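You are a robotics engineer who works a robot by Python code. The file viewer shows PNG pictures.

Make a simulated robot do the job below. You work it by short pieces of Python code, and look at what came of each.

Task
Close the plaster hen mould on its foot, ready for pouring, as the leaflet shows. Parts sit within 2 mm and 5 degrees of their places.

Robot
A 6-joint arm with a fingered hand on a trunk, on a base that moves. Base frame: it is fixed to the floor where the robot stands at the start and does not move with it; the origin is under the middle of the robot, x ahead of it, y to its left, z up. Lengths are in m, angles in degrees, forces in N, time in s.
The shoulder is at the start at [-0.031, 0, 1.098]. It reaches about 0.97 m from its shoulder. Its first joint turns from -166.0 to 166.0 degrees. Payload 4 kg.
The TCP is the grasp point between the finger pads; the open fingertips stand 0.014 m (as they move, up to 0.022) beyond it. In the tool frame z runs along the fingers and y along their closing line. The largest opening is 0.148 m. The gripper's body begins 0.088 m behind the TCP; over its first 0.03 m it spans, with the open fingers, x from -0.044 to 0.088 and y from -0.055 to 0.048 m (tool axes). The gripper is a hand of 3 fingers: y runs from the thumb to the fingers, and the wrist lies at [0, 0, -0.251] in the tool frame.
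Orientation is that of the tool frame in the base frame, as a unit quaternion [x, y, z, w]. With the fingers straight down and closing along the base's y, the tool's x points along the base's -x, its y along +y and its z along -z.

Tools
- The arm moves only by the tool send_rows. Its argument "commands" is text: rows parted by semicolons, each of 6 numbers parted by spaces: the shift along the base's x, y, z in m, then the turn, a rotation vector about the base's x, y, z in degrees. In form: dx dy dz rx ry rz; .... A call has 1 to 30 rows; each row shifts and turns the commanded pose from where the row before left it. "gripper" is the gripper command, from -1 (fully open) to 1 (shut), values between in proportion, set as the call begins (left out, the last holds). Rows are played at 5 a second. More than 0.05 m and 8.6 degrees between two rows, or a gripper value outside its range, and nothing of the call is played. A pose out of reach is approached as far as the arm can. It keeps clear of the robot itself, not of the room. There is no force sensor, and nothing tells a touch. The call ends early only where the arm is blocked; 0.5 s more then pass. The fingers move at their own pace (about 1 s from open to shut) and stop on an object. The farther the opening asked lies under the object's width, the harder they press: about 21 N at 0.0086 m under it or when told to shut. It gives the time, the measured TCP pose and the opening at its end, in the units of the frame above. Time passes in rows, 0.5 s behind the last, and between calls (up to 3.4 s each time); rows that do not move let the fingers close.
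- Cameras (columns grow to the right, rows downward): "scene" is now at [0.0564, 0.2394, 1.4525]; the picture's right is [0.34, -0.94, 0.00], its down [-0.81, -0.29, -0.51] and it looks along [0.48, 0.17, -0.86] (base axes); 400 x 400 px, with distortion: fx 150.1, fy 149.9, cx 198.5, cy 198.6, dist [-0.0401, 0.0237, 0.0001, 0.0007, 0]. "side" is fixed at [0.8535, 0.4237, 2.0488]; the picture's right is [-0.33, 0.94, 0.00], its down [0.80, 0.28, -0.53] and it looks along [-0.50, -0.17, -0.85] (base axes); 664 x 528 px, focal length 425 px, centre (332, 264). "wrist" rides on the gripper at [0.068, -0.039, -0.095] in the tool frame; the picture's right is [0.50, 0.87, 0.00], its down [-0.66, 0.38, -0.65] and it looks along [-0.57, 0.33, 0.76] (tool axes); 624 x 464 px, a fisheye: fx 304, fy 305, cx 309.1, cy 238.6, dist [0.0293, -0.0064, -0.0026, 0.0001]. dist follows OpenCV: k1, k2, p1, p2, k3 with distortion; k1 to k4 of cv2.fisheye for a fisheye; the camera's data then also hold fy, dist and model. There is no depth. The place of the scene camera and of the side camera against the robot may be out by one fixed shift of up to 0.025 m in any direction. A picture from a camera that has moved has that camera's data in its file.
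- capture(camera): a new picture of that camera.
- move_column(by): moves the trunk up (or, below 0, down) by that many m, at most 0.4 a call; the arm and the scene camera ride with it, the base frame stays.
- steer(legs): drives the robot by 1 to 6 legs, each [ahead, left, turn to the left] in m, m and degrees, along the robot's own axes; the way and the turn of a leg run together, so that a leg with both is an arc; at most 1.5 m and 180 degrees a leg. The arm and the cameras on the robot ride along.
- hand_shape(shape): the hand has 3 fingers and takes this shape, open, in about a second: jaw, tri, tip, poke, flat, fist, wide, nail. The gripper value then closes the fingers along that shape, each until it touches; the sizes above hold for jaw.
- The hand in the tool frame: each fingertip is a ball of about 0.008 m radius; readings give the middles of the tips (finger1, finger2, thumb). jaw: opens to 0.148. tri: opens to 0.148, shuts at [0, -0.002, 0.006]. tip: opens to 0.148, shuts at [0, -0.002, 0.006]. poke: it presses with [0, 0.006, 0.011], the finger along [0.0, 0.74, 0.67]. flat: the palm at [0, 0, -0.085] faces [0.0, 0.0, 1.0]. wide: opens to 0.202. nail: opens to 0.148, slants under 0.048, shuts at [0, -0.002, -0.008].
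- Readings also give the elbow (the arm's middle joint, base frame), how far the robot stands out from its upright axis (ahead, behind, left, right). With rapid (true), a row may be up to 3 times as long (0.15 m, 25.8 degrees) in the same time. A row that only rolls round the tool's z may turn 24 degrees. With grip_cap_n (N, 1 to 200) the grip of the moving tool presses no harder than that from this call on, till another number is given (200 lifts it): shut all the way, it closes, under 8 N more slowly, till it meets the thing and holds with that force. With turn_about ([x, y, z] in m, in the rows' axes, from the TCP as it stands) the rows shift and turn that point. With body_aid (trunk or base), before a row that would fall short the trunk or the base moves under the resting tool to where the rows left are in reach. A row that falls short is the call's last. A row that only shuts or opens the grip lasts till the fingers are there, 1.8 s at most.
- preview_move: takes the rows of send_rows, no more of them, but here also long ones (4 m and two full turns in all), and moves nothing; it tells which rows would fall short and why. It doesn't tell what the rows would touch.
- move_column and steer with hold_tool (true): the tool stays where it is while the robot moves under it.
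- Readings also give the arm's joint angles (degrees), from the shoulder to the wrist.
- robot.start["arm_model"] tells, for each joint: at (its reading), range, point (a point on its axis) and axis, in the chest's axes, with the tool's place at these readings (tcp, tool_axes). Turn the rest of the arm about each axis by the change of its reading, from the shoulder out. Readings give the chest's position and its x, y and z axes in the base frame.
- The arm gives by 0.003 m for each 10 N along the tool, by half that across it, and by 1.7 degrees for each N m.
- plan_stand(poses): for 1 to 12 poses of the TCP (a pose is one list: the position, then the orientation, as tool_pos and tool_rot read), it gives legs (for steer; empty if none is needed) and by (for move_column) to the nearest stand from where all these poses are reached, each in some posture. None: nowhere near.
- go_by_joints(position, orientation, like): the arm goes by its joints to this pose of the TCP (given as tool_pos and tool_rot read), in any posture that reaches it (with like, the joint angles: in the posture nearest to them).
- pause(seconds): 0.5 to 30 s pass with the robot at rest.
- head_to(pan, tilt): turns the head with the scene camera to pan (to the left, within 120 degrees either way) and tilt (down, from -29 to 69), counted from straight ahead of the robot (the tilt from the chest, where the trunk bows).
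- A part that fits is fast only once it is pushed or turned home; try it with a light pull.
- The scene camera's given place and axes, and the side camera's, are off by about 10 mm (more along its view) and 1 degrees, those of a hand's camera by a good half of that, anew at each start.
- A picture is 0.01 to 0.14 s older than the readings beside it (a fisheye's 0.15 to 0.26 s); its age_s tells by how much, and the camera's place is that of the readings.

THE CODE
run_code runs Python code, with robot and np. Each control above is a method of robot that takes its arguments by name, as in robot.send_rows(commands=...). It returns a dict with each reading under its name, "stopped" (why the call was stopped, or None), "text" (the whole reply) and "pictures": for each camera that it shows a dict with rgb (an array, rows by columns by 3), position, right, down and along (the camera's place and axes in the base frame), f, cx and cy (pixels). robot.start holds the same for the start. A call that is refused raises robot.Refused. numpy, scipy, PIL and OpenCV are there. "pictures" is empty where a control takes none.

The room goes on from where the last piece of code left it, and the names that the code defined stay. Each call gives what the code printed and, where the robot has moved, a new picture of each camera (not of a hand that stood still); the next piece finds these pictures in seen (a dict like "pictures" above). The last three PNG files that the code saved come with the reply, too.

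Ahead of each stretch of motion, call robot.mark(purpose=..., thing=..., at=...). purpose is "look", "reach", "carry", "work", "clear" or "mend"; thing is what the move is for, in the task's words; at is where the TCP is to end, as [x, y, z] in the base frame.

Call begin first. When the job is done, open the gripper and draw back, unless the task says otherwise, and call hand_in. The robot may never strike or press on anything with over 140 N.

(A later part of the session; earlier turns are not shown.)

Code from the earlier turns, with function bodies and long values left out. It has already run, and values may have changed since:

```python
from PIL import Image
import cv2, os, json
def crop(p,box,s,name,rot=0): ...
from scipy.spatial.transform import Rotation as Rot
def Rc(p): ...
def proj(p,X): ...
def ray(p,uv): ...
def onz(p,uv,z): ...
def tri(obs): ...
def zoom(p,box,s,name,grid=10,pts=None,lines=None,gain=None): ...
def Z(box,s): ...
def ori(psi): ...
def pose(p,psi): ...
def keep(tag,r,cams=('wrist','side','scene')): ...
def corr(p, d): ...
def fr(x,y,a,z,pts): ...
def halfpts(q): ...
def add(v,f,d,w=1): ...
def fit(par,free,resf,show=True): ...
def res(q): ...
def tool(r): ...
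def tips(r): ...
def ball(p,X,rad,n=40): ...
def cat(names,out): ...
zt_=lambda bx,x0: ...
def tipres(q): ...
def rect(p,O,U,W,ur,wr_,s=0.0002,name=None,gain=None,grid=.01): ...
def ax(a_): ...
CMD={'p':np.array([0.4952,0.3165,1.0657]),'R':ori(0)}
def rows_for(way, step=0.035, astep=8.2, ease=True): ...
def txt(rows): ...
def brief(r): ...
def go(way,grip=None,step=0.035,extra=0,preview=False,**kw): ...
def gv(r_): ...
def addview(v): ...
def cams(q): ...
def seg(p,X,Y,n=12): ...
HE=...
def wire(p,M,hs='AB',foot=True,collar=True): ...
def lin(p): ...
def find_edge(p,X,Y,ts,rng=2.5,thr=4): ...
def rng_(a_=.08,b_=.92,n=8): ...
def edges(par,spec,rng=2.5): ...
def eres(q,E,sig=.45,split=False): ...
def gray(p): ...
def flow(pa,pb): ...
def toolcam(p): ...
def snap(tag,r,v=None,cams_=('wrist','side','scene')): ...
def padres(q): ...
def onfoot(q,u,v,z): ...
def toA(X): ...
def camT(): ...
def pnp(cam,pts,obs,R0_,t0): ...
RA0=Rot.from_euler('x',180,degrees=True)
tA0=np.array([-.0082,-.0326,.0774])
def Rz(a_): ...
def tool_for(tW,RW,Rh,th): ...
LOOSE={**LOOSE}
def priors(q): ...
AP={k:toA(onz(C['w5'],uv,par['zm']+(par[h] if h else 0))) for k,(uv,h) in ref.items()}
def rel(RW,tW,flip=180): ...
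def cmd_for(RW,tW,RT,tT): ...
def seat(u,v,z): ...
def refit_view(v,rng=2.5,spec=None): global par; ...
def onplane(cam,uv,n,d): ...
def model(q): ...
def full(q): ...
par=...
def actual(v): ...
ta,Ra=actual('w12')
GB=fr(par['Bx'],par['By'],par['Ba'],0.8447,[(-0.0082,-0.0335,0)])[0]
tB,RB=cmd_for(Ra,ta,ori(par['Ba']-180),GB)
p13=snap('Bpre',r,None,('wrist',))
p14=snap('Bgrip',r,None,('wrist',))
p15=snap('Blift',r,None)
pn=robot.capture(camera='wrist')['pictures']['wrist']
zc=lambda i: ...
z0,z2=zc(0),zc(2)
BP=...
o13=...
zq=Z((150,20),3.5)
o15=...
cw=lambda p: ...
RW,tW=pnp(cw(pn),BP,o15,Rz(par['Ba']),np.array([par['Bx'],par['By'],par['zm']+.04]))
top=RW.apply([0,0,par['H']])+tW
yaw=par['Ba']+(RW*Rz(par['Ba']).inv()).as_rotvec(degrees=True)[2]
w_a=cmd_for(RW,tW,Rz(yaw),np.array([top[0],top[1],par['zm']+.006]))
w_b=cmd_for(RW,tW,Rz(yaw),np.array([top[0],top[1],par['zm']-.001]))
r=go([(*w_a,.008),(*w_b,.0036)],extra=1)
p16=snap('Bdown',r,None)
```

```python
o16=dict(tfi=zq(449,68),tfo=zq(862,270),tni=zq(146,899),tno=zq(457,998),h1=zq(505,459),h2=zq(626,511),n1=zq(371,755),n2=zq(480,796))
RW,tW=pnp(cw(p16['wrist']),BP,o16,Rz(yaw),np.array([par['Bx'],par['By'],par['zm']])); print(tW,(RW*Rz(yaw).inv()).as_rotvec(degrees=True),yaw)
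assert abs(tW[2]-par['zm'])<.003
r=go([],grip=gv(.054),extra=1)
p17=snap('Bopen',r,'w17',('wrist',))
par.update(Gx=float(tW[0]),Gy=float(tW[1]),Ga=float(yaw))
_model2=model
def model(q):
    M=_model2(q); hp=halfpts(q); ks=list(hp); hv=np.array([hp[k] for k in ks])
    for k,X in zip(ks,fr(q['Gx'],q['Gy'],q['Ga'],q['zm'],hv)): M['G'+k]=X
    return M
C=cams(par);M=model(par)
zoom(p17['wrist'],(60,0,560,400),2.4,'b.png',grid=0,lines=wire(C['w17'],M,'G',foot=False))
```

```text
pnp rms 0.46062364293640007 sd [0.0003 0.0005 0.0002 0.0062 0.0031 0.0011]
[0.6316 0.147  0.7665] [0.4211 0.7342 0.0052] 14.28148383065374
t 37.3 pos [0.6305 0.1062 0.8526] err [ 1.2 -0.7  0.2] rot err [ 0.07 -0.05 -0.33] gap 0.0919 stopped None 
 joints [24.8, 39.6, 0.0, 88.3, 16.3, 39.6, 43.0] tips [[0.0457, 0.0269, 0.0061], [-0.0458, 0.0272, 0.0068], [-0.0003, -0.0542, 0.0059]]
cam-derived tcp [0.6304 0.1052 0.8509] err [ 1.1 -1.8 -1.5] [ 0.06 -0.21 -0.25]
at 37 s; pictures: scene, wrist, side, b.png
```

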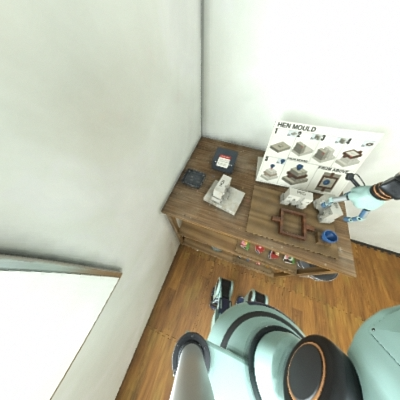

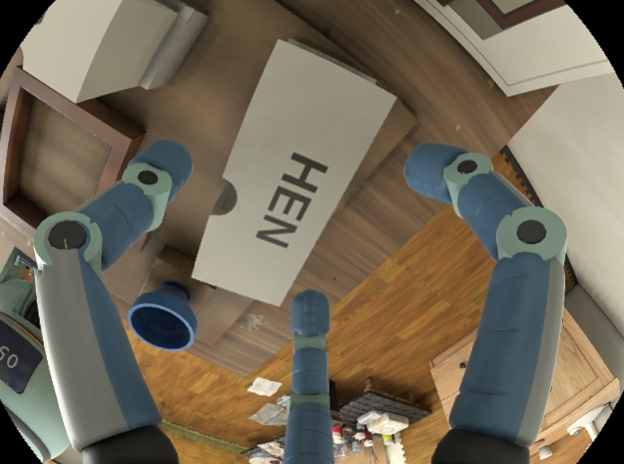

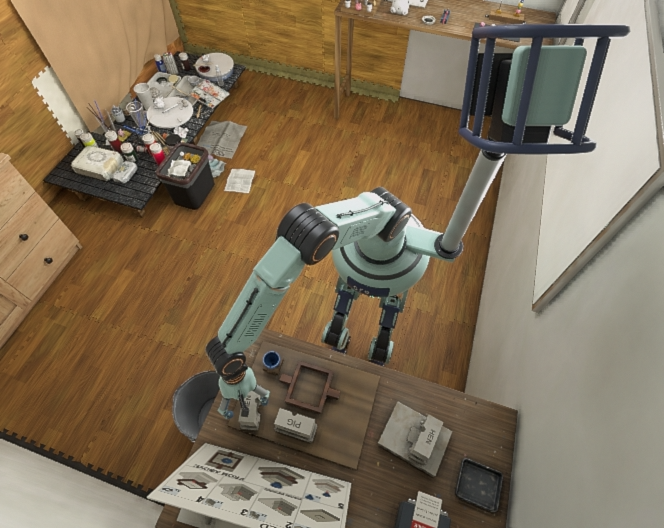

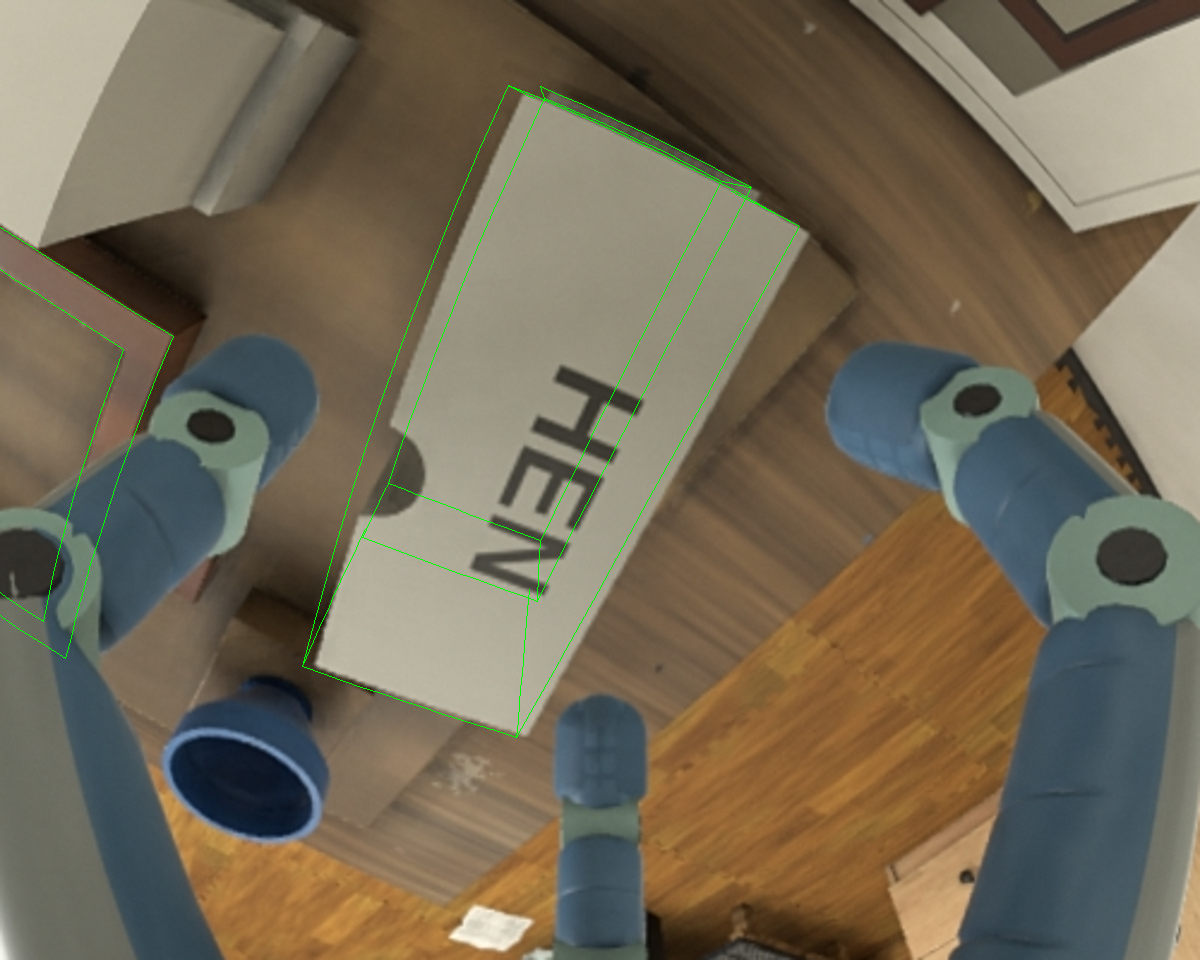

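```python
def actual_pic(p):
    cq=cw(p); cT=camT(); R=Rot.from_matrix(Rc(cq).T@Rc(cT)); return cq['position']-R.apply(cT['position']),R
ta,Ra=actual_pic(p16['wrist'])
topc=RW.apply([0,0,par['H']])+tW
GB=fr(topc[0],topc[1],yaw,topc[2]-0.014,[(-0.0082,-0.0335,0)])[0]
tB,RB=cmd_for(Ra,ta,ori(yaw-180),GB); print(GB,tB)
robot.mark(purpose='mend',thing='second hen half',at=GB.tolist())
r=go([(tB,RB,.005)],extra=1)
p18=snap('Bpre2',r,None,('wrist',))
r=go([],grip=1,extra=7)
p19=snap('Bgrip2',r,None,('wrist',))
zoom(p18['wrist'],(150,20,450,350),3,'t1.png');zoom(p19['wrist'],(150,20,450,350),3,'t2.png');cat(['t1.png','t2.png'],'a.png')
```

```text
[0.633  0.1118 0.839 ] [0.6314 0.1118 0.8387]
t 38.3 pos [0.6317 0.1107 0.8378] err [ 0.3 -1.1 -0.9] rot err [ 0.01 -0.23 -0.52] gap 0.0923 stopped None 
 joints [21.5, 43.5, 0.0, 81.9, 4.7, 46.5, 51.1] tips [[0.0457, 0.0269, 0.0061], [-0.0476, 0.0274, 0.006], [0.0001, -0.0545, 0.006]]
cam-derived tcp [0.6333 0.1112 0.8386] err [ 1.9 -0.6 -0.1] [ 0.09 -0.26 -0.41]
t 41.8 pos [0.6315 0.1104 0.8383] err [ 0.1 -1.4 -0.4] rot err [ 0.03 -0.35 -0.52] gap 0.0366 stopped None 
 joints [21.5, 43.4, 0.0, 81.9, 4.7, 46.5, 51.2] tips [[0.0255, 0.015, 0.0053], [-0.0133, 0.0117, 0.0088], [-0.0002, -0.0349, 0.007]]
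cam-derived tcp [0.633  0.1108 0.8391] err [ 1.6 -1.   0.4] [ 0.08 -0.29 -0.44]
at 42 s; pictures: scene, wrist, side, a.png
```

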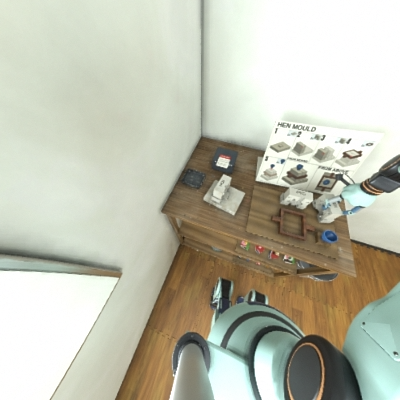

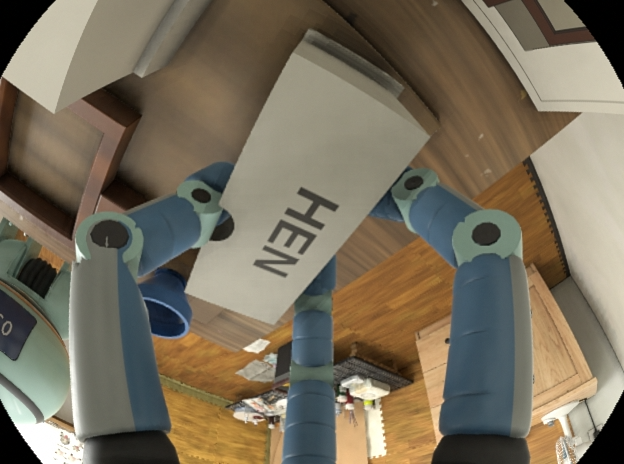

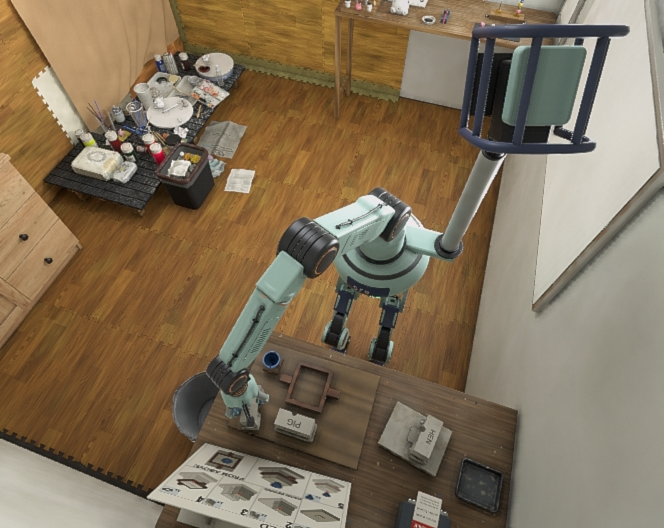

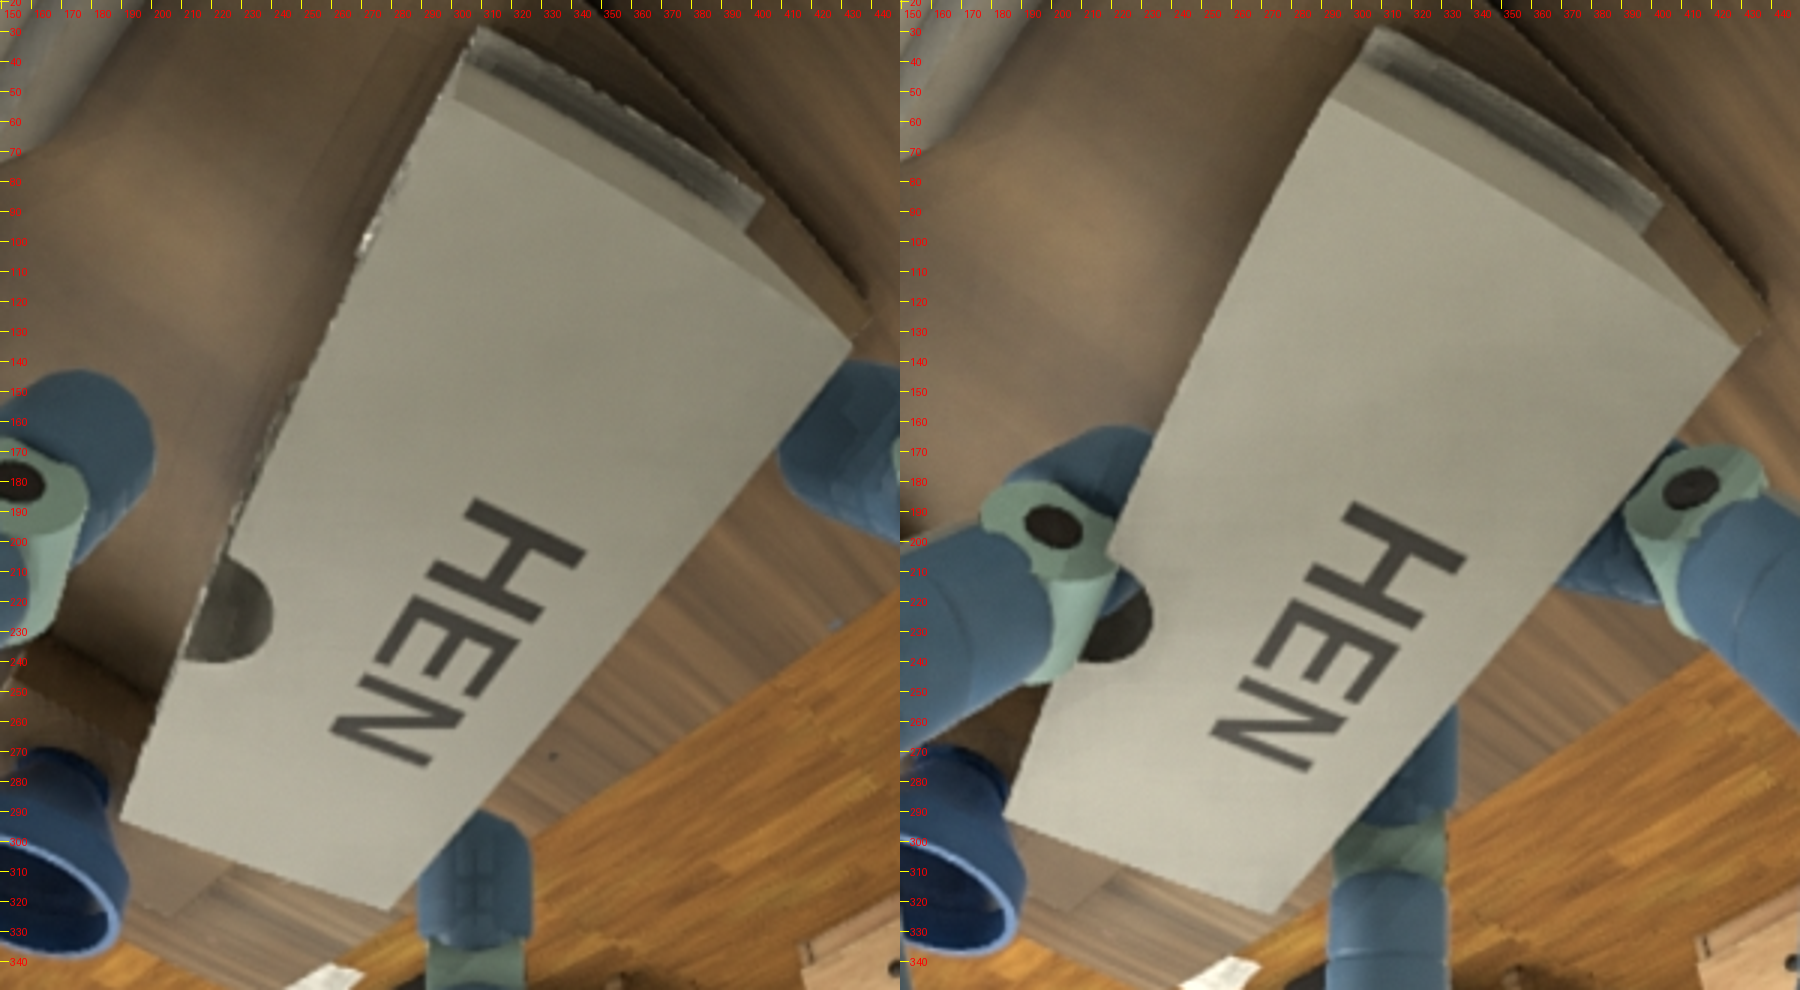

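```python
robot.mark(purpose='carry',thing='second hen half',at=onfoot(par,-0.0082,-0.06,0.856).tolist())
r=go([(tB+[0,0,.008],CMD['R'],.004),(tB+[0,0,.028],CMD['R'],.01)],extra=2)
p20=snap('Blift2',r,None,('wrist',))
zoom(p20['wrist'],(150,20,450,350),3,'a.png')
```

```text
t 43.5 pos [0.6317 0.1114 0.8668] err [ 0.3 -0.4  0.1] rot err [-0.1  -0.25 -0.52] gap 0.0333 stopped None 
 joints [21.6, 40.8, 0.0, 81.9, 4.4, 49.2, 51.4] tips [[0.0118, 0.0075, 0.0007], [0.0006, 0.0102, 0.0031], [-0.0005, -0.0345, 0.0062]]
cam-derived tcp [0.6327 0.1103 0.8664] err [ 1.3 -1.5 -0.3] [-0.01 -0.11 -0.41]
at 44 s; pictures: scene, wrist, side, a.png
```

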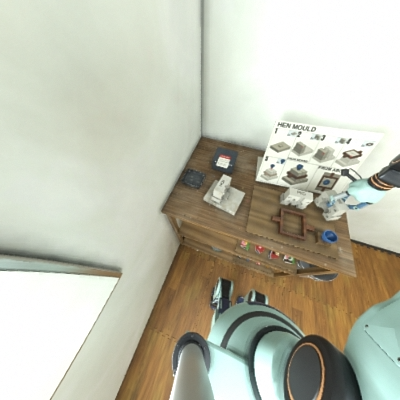

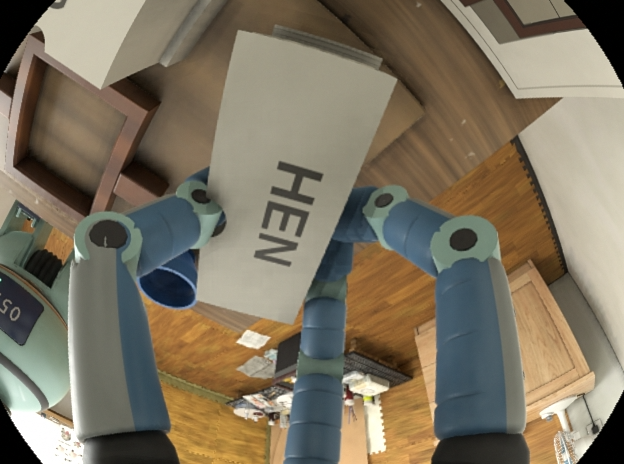

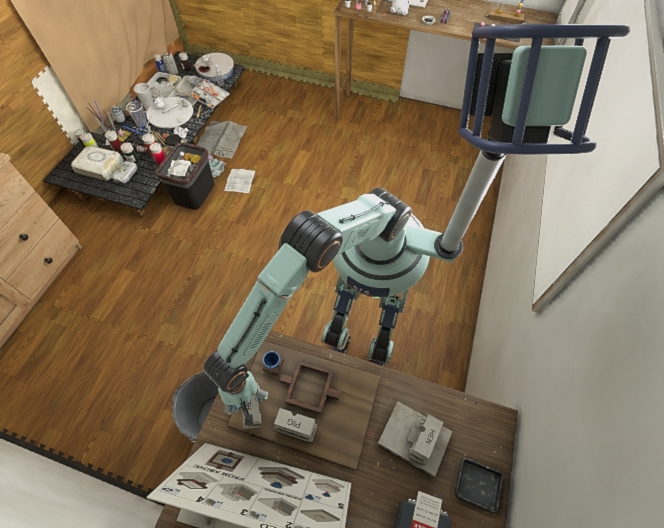

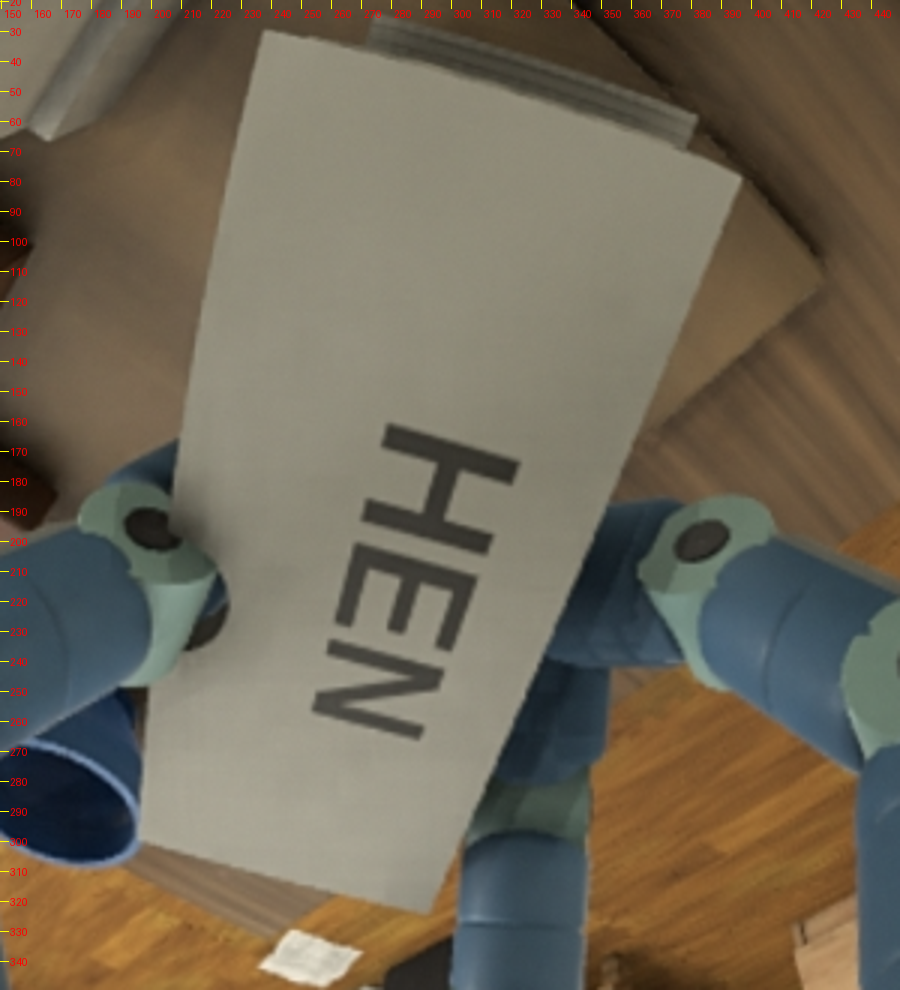

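```python
z3=Z((150,20),3)
o18=dict(tfi=z3(455,97),tfo=z3(853,346),tni=z3(120,819),tno=z3(388,910),h1=z3(476,497),h2=z3(587,549),n1=z3(329,729),n2=z3(423,770),lfo=z3(765,201),bfi=z3(478,25))
BP['lfo']=AP['lfo'].copy(); BP['bfi']=AP['bfi'].copy()
R_,t_=pnp(camT(),BP,o18,RA0,tA0); print((R_*RA0.inv()).as_rotvec(degrees=True),t_,'top mid',R_.apply([-.0082,-.021,par['H']])+t_)
o20=dict(tfi=z3(263,29),tfo=z3(742,178),tni=z3(140,843),tno=z3(429,914),h1=z3(388,422),h2=z3(521,461),n1=z3(311,712),n2=z3(420,741),lfo=z3(698,115),bfi=z3(374,19))
R20,t20=pnp(camT(),BP,o20,RA0,tA0); print((R20*RA0.inv()).as_rotvec(degrees=True),t20,'top mid',R20.apply([-.0082,-.021,par['H']])+t20)
```

```text
pnp rms 0.46296041574598107 sd [0.0001 0.0001 0.0001 0.0015 0.0012 0.0009]
[-0.3473 -0.8407 -0.3163] [ 0.0085 -0.0336  0.073 ] top mid [ 0.0017 -0.0131 -0.0138]
pnp rms 1.4025381765375502 sd [0.0001 0.0001 0.0001 0.0015 0.0012 0.0009]
[ -2.4101  -4.1744 -12.123 ] [ 0.0031 -0.0367  0.0724] top mid [ 0.0054 -0.0188 -0.0151]
at 44 s; pictures: none, as the robot has not moved
```

```python
r=robot.pause(seconds=0.6); brief(r)
p21=snap('Blift3',r,None,('wrist',))
def track(pa,pb,obs):
    ga,gb=gray(pa),gray(pb); ga=np.clip(ga*(gb[150:280,240:330].mean()/ga[150:280,240:330].mean()),0,255).astype(np.uint8)
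    f0=np.array([obs[k] for k in obs],np.float32)[:,None]; f1,st,er=cv2.calcOpticalFlowPyrLK(ga,gb,f0,None,winSize=(13,13),maxLevel=2)
    return {k:tuple(f1[i,0]) for i,k in enumerate(obs)}
o21=track(p20['wrist'],p21['wrist'],o20); print({k:np.round(np.array(o21[k])-o20[k],1) for k in o20})
zoom(p21['wrist'],(150,10,450,340),3,'a.png',pts=list(o21.values()))
```

```text
t 44.1 pos [0.6317 0.1114 0.8667] err [ 0.3 -0.4  0. ] rot err [-0.1  -0.25 -0.52] gap 0.0333 stopped None 
 joints [21.6, 40.8, 0.0, 81.9, 4.4, 49.2, 51.4] tips [[0.0118, 0.0075, 0.0007], [0.0008, 0.0108, 0.004], [0.0003, -0.0347, 0.0056]]
cam-derived tcp [0.6327 0.1103 0.8662] err [ 1.3 -1.4 -0.5] [-0.01 -0.1  -0.42]
{'tfi': array([1.1, 0.4]), 'tfo': array([1.2, 1.7]), 'tni': array([-0.1, -0.1]), 'tno': array([-0.9,  0.2]), 'h1': array([0.3, 0.9]), 'h2': array([0.1, 1.1]), 'n1': array([-0.4,  0.1]), 'n2': array([-0.5,  0.3]), 'lfo': array([0.6, 0.3]), 'bfi': array([ 0.5, -0.4])}
at 44 s; pictures: scene, wrist, side, a.png
```

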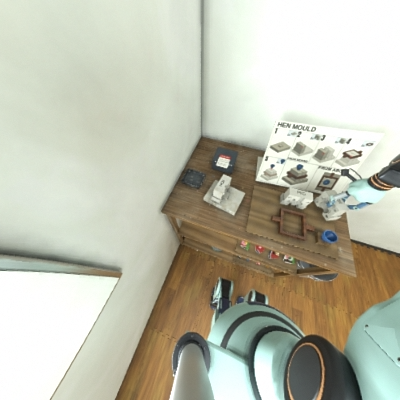

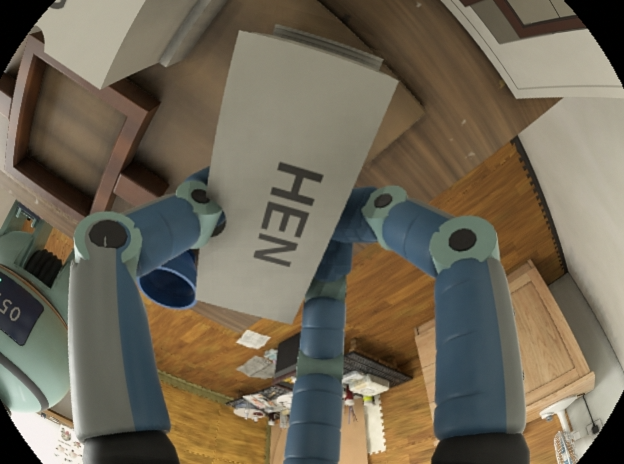

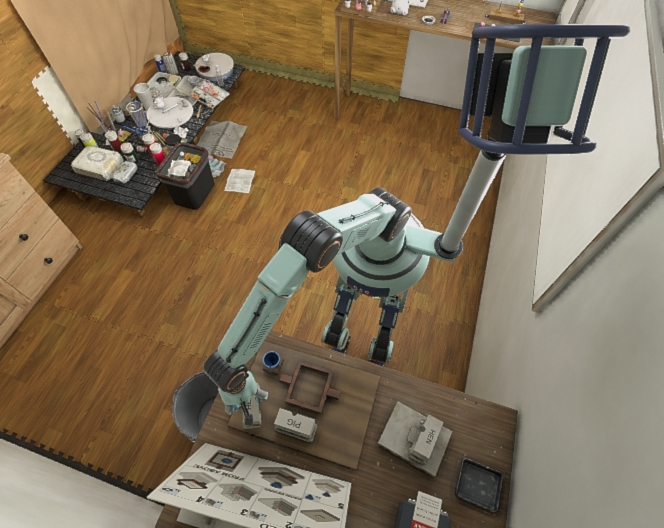

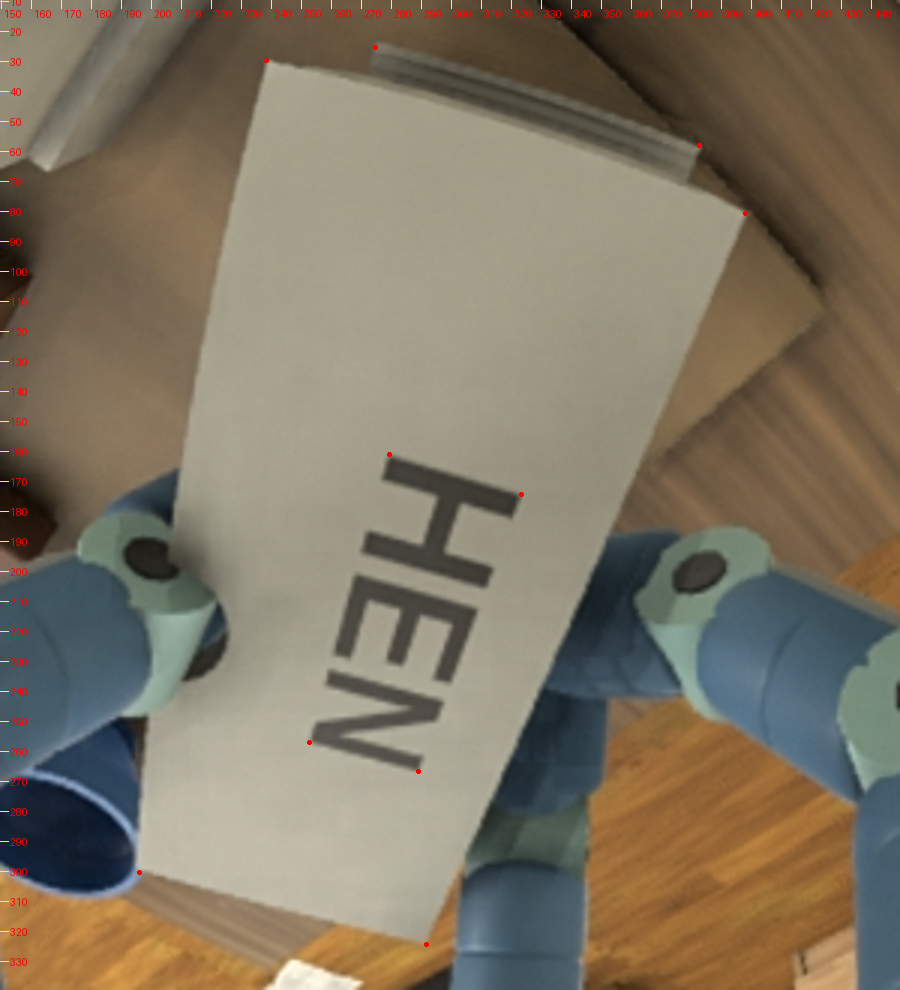

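```python
Rb,tb=pnp(camT(),BP,{k:v for k,v in o21.items() if k!='lfo'},R20,t20); print((Rb*RA0.inv()).as_rotvec(degrees=True),tb)
RTB=Rz(par['Fa'])
th_,Rh_=tool_for(seat(0.0003,-0.033,0.011),RTB,Rb,tb); print(th_)
def Rint(Ra_,Rb_,s_): return Rot.from_rotvec((Rb_*Ra_.inv()).as_rotvec()*s_)*Ra_
Rs=CMD['R']
way=[([0.626,0.112,0.915],Rint(Rs,Rh_,.1),.018),([0.605,0.135,0.943],Rint(Rs,Rh_,.25),.021),([0.565,0.29,0.945],Rint(Rs,Rh_,.65),.028),([0.548,0.44,0.915],Rint(Rs,Rh_,.95),.028),(th_+[-.001,-.012,.014],Rh_,.02),(th_,Rh_,.01)]
go(way,preview=True)
r=go(way,extra=2)
p22=snap('Bhovfoot',r,'w22')
C=cams(par);M=model(par)
zoom(p22['wrist'],(0,0,500,400),2.4,'b.png',grid=0,lines=wire(C['w22'],M,'D',collar=False))
o22=track(p21['wrist'],p22['wrist'],o21)
zoom(p22['wrist'],(150,10,450,340),3,'a.png',pts=list(o22.values()))
zoom(p22['side'],(365,385,485,485),8,'c.png',grid=0)
```

```text
pnp rms 0.7537640807303497 sd [0.0001 0.0002 0.0001 0.0018 0.0014 0.0009]
[ -1.3039  -4.1678 -11.7479] [ 0.0029 -0.0383  0.0721]
[0.5356 0.5191 0.8656]
23 every row is in reach
fingertips at the last pose, as now bent (base frame): [[0.544, 0.506, 0.864], [0.533, 0.509, 0.86], [0.55, 0.551, 0.86]]
t 49.2 pos [0.536  0.5186 0.8651] err [ 0.4 -0.5 -0.5] rot err [ 0.13 -0.   -0.23] gap 0.0326 stopped None 
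 joints [-24.0, 27.8, 0.0, 109.8, -10.3, 30.5, 144.5] tips [[0.008, 0.0068, 0.0004], [-0.0015, 0.0074, 0.0055], [0.0003, -0.0347, 0.0056]]
cam-derived tcp [0.5374 0.5187 0.8656] err [ 1.8 -0.4  0. ] [-0.01 -0.08 -0.09]
at 49 s; pictures: scene, wrist, side, b.png, a.png, c.png
```

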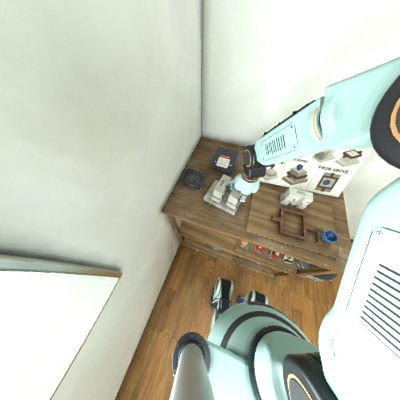

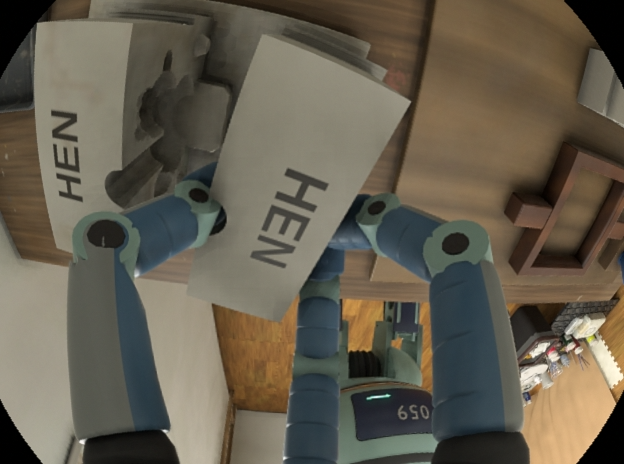

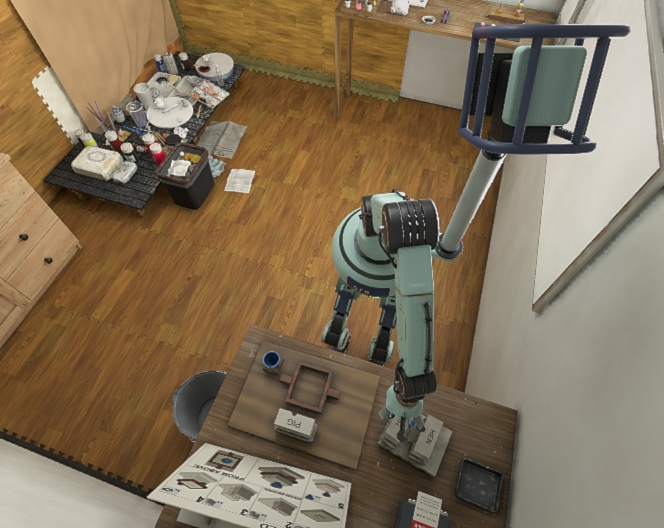

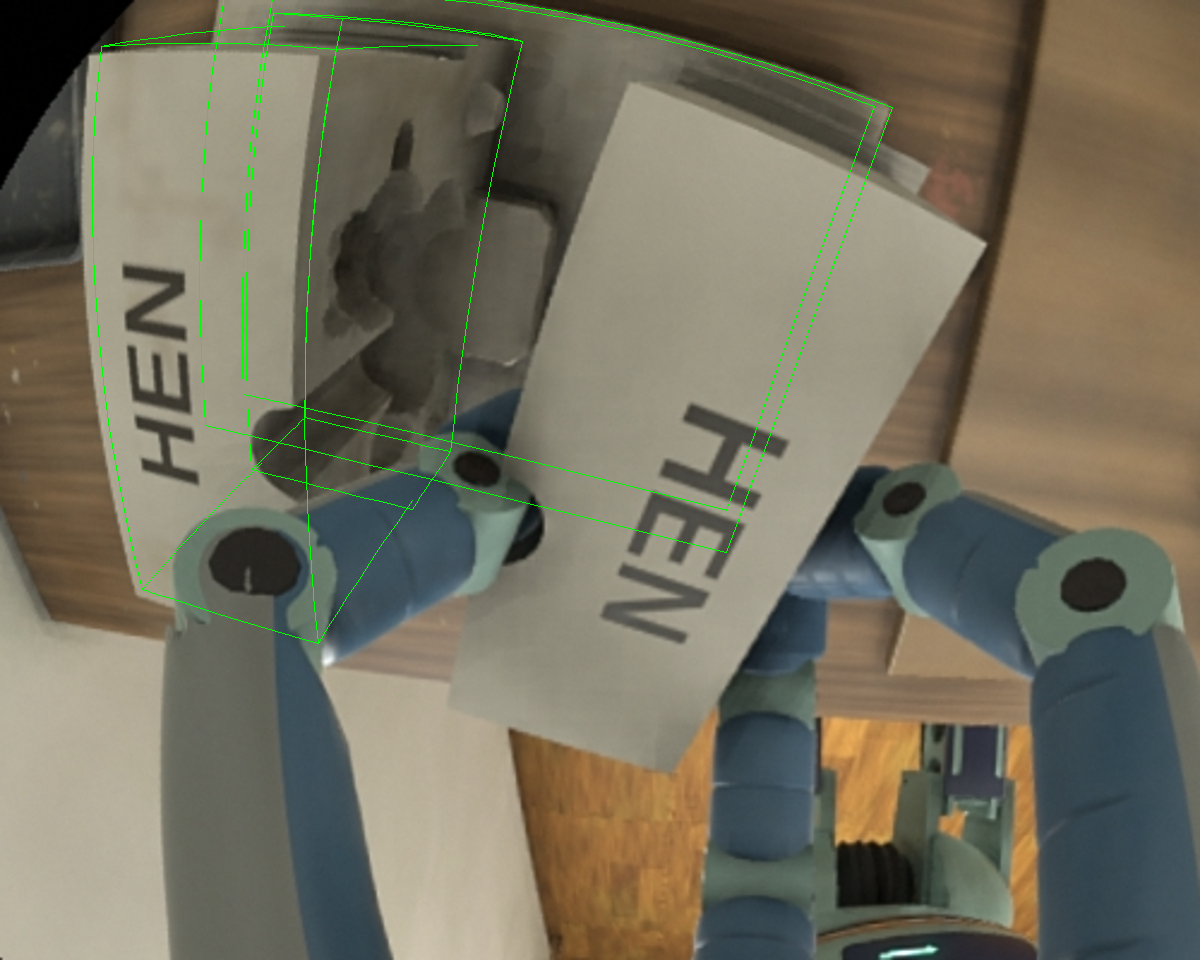

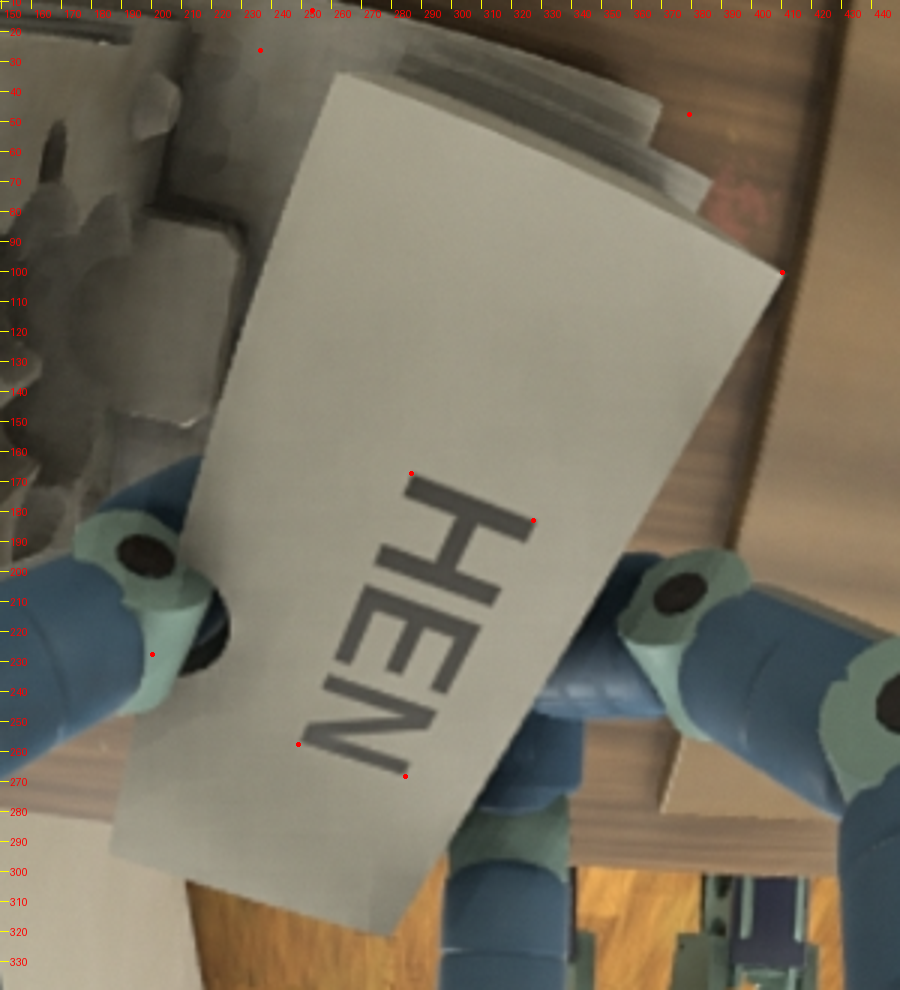

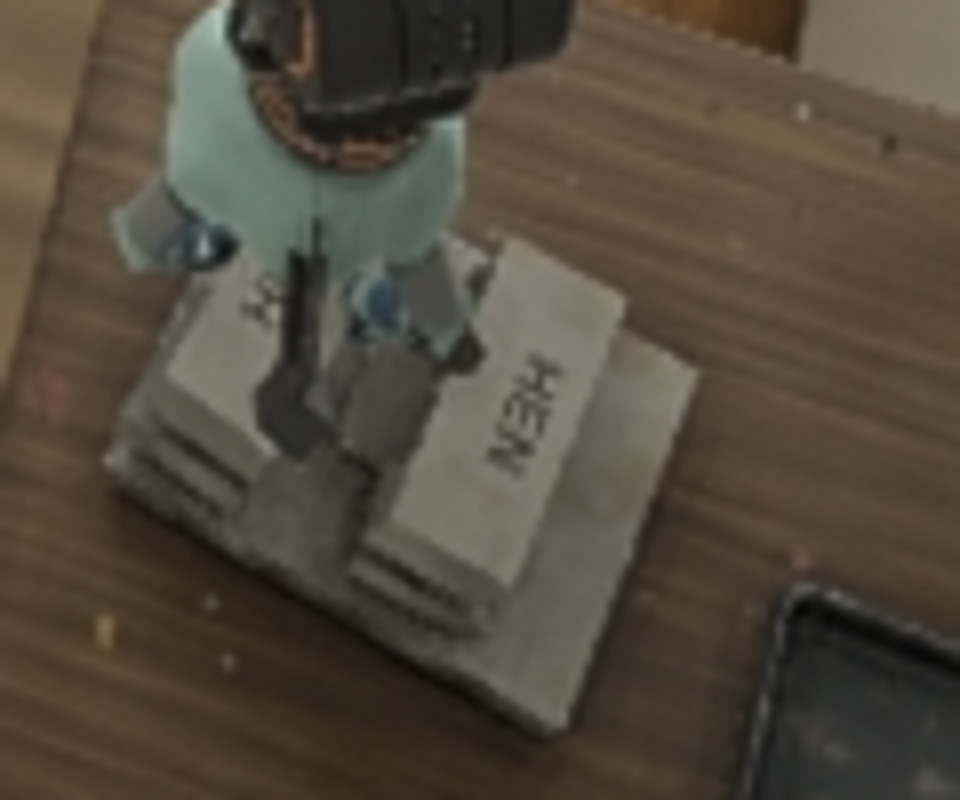

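```python
d22=Z((0,0),2.4)
def fit_view(v,ptobs,spec,loose=(.003,.006)):
    global par
    LOOSE[v]=loose; fr_=[f'{v}_{i}' for i in range(6)]
    def pr(q):
        M=model(q);cq=cams(q)[v]
        return np.concatenate([proj(cq,M[k])[0]-uv for k,uv in ptobs.items()])/.8 if ptobs else np.zeros(0)
    if ptobs: par=fit(par,fr_,lambda q:np.r_[priors(q),pr(q)],show=False)
    for it in range(2):
        Ev=edges(par,{v:spec},2.5)
        par=fit(par,fr_,lambda q:np.r_[priors(q),pr(q),eres(q,Ev,.3)],show=it==1)
    print(np.round(pr(par)*.8,1),[(e_[1],e_[2],len(r_),float(round(r_.mean(),2)),float(round(r_.std(),2))) for e_,r_ in zip(Ev,eres(par,Ev,1,True))])
fit_view('w22',dict(Dtni=d22(320,56),Dtno=d22(88,55),Dtfo=d22(136,594),Ft4=d22(888,108)),[('Dtno','Dtni'),('Dtno','Dtfo'),('Dtni','Dtfi',.03,.45),('Ft3','Ft4',.5,.95)])
C=cams(par);M=model(par)
z4=Z((150,10),3)
o22=dict(tfi=z4(338,72),tfo=z4(786,274),tni=z4(110,853),tno=z4(391,937),h1=z4(415,472),h2=z4(537,522),n1=z4(298,741),n2=z4(404,776),lfo=z4(713,179))
RW,tW=pnp(C['w22'],BP,o22,RTB,seat(0,-.033,.011)); rel(RW,tW,0)
def wireB(cam,RW,tW):
    hp=halfpts(par); return [seg(cam,RW.apply(hp[a_])+tW,RW.apply(hp[b_])+tW) for a_,b_ in HE]
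zoom(p22['wrist'],(0,0,500,400),2.4,'b.png',grid=0,lines=wire(C['w22'],M,'D',collar=False)+wireB(C['w22'],RW,tW))
ta,Ra=actual('w22'); print((ta-CMD['p'])*1000)
print('thumb joint in foot frame',[fr(0,0,-par['Fa'],0,ta+Ra.apply(x)-seat(0,0,0))[0] for x in([0,-.0425,-.0144],[0,-.059,-.0442])])
```

```text
rms 0.9786906183930015 w22_0=0.0020(0.0002) w22_1=-0.0024(0.0004) w22_2=0.0006(0.0004) w22_3=-0.0118(0.0024) w22_4=-0.0030(0.0026) w22_5=-0.0053(0.0027)
[-0.1 -0.3 -0.2 -0.9  0.3 -1.   0.9 -1. ] [('Dtno', 'Dtni', 7, 0.12, 0.72), ('Dtno', 'Dtfo', 8, 0.0, 0.38), ('Dtni', 'Dtfi', 8, -0.03, 0.13), ('Ft3', 'Ft4', 6, 0.19, 0.16)]
pnp rms 0.4435960752907104 sd [0.0002 0.0002 0.0001 0.0022 0.0017 0.0009]
in foot frame (mm) [  4.23 -35.71   8.63] turn [-0.2  -0.14 -5.92]
[ 2.5013 -1.9899 -1.0236]
thumb joint in foot frame [array([-0.0051, -0.0311,  0.0962]), array([-0.0037, -0.0155,  0.1264])]
at 49 s; pictures: b.png
```

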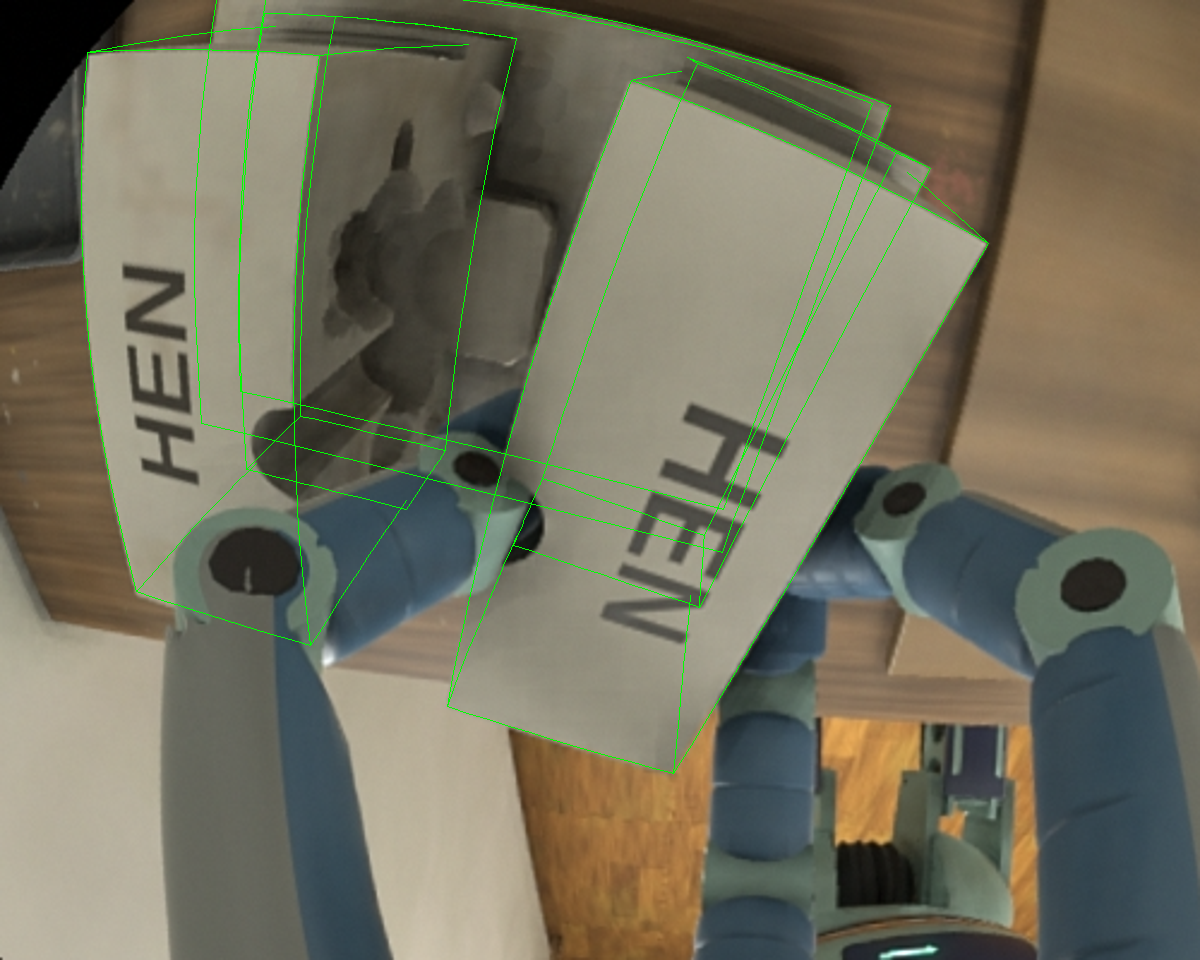

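```python
wa=cmd_for(RW,tW,RTB,seat(.0003,-.028,.003)); wb=cmd_for(RW,tW,RTB,seat(.0003,-.026,-.0008))
robot.mark(purpose='carry',thing='second hen half',at=wb[0].tolist())
r=go([(*wa,.003),(*wb,.002)],extra=2)
p23=snap('Bset',r,'w23')
C=cams(par);M=model(par)
zoom(p23['wrist'],(0,0,500,400),2.4,'b.png',grid=0,lines=wire(C['w23'],M,'D',collar=False))
zoom(p23['wrist'],(150,10,450,340),3,'a.png')
```

```text
t 50.9 pos [0.537  0.5262 0.8565] err [ 0.  -0.4  0.4] rot err [ 0.19  0.04 -0.66] gap 0.0331 stopped None 
 joints [-24.3, 29.2, 0.0, 109.1, -9.2, 29.7, 138.4] tips [[0.008, 0.0068, 0.0004], [-0.0019, 0.0088, 0.0049], [-0.0002, -0.0356, 0.0061]]
cam-derived tcp [0.5379 0.5241 0.8574] err [ 0.9 -2.5  1.3] [ 0.1  -0.02 -0.55]
at 51 s; pictures: scene, wrist, side, b.png, a.png
```

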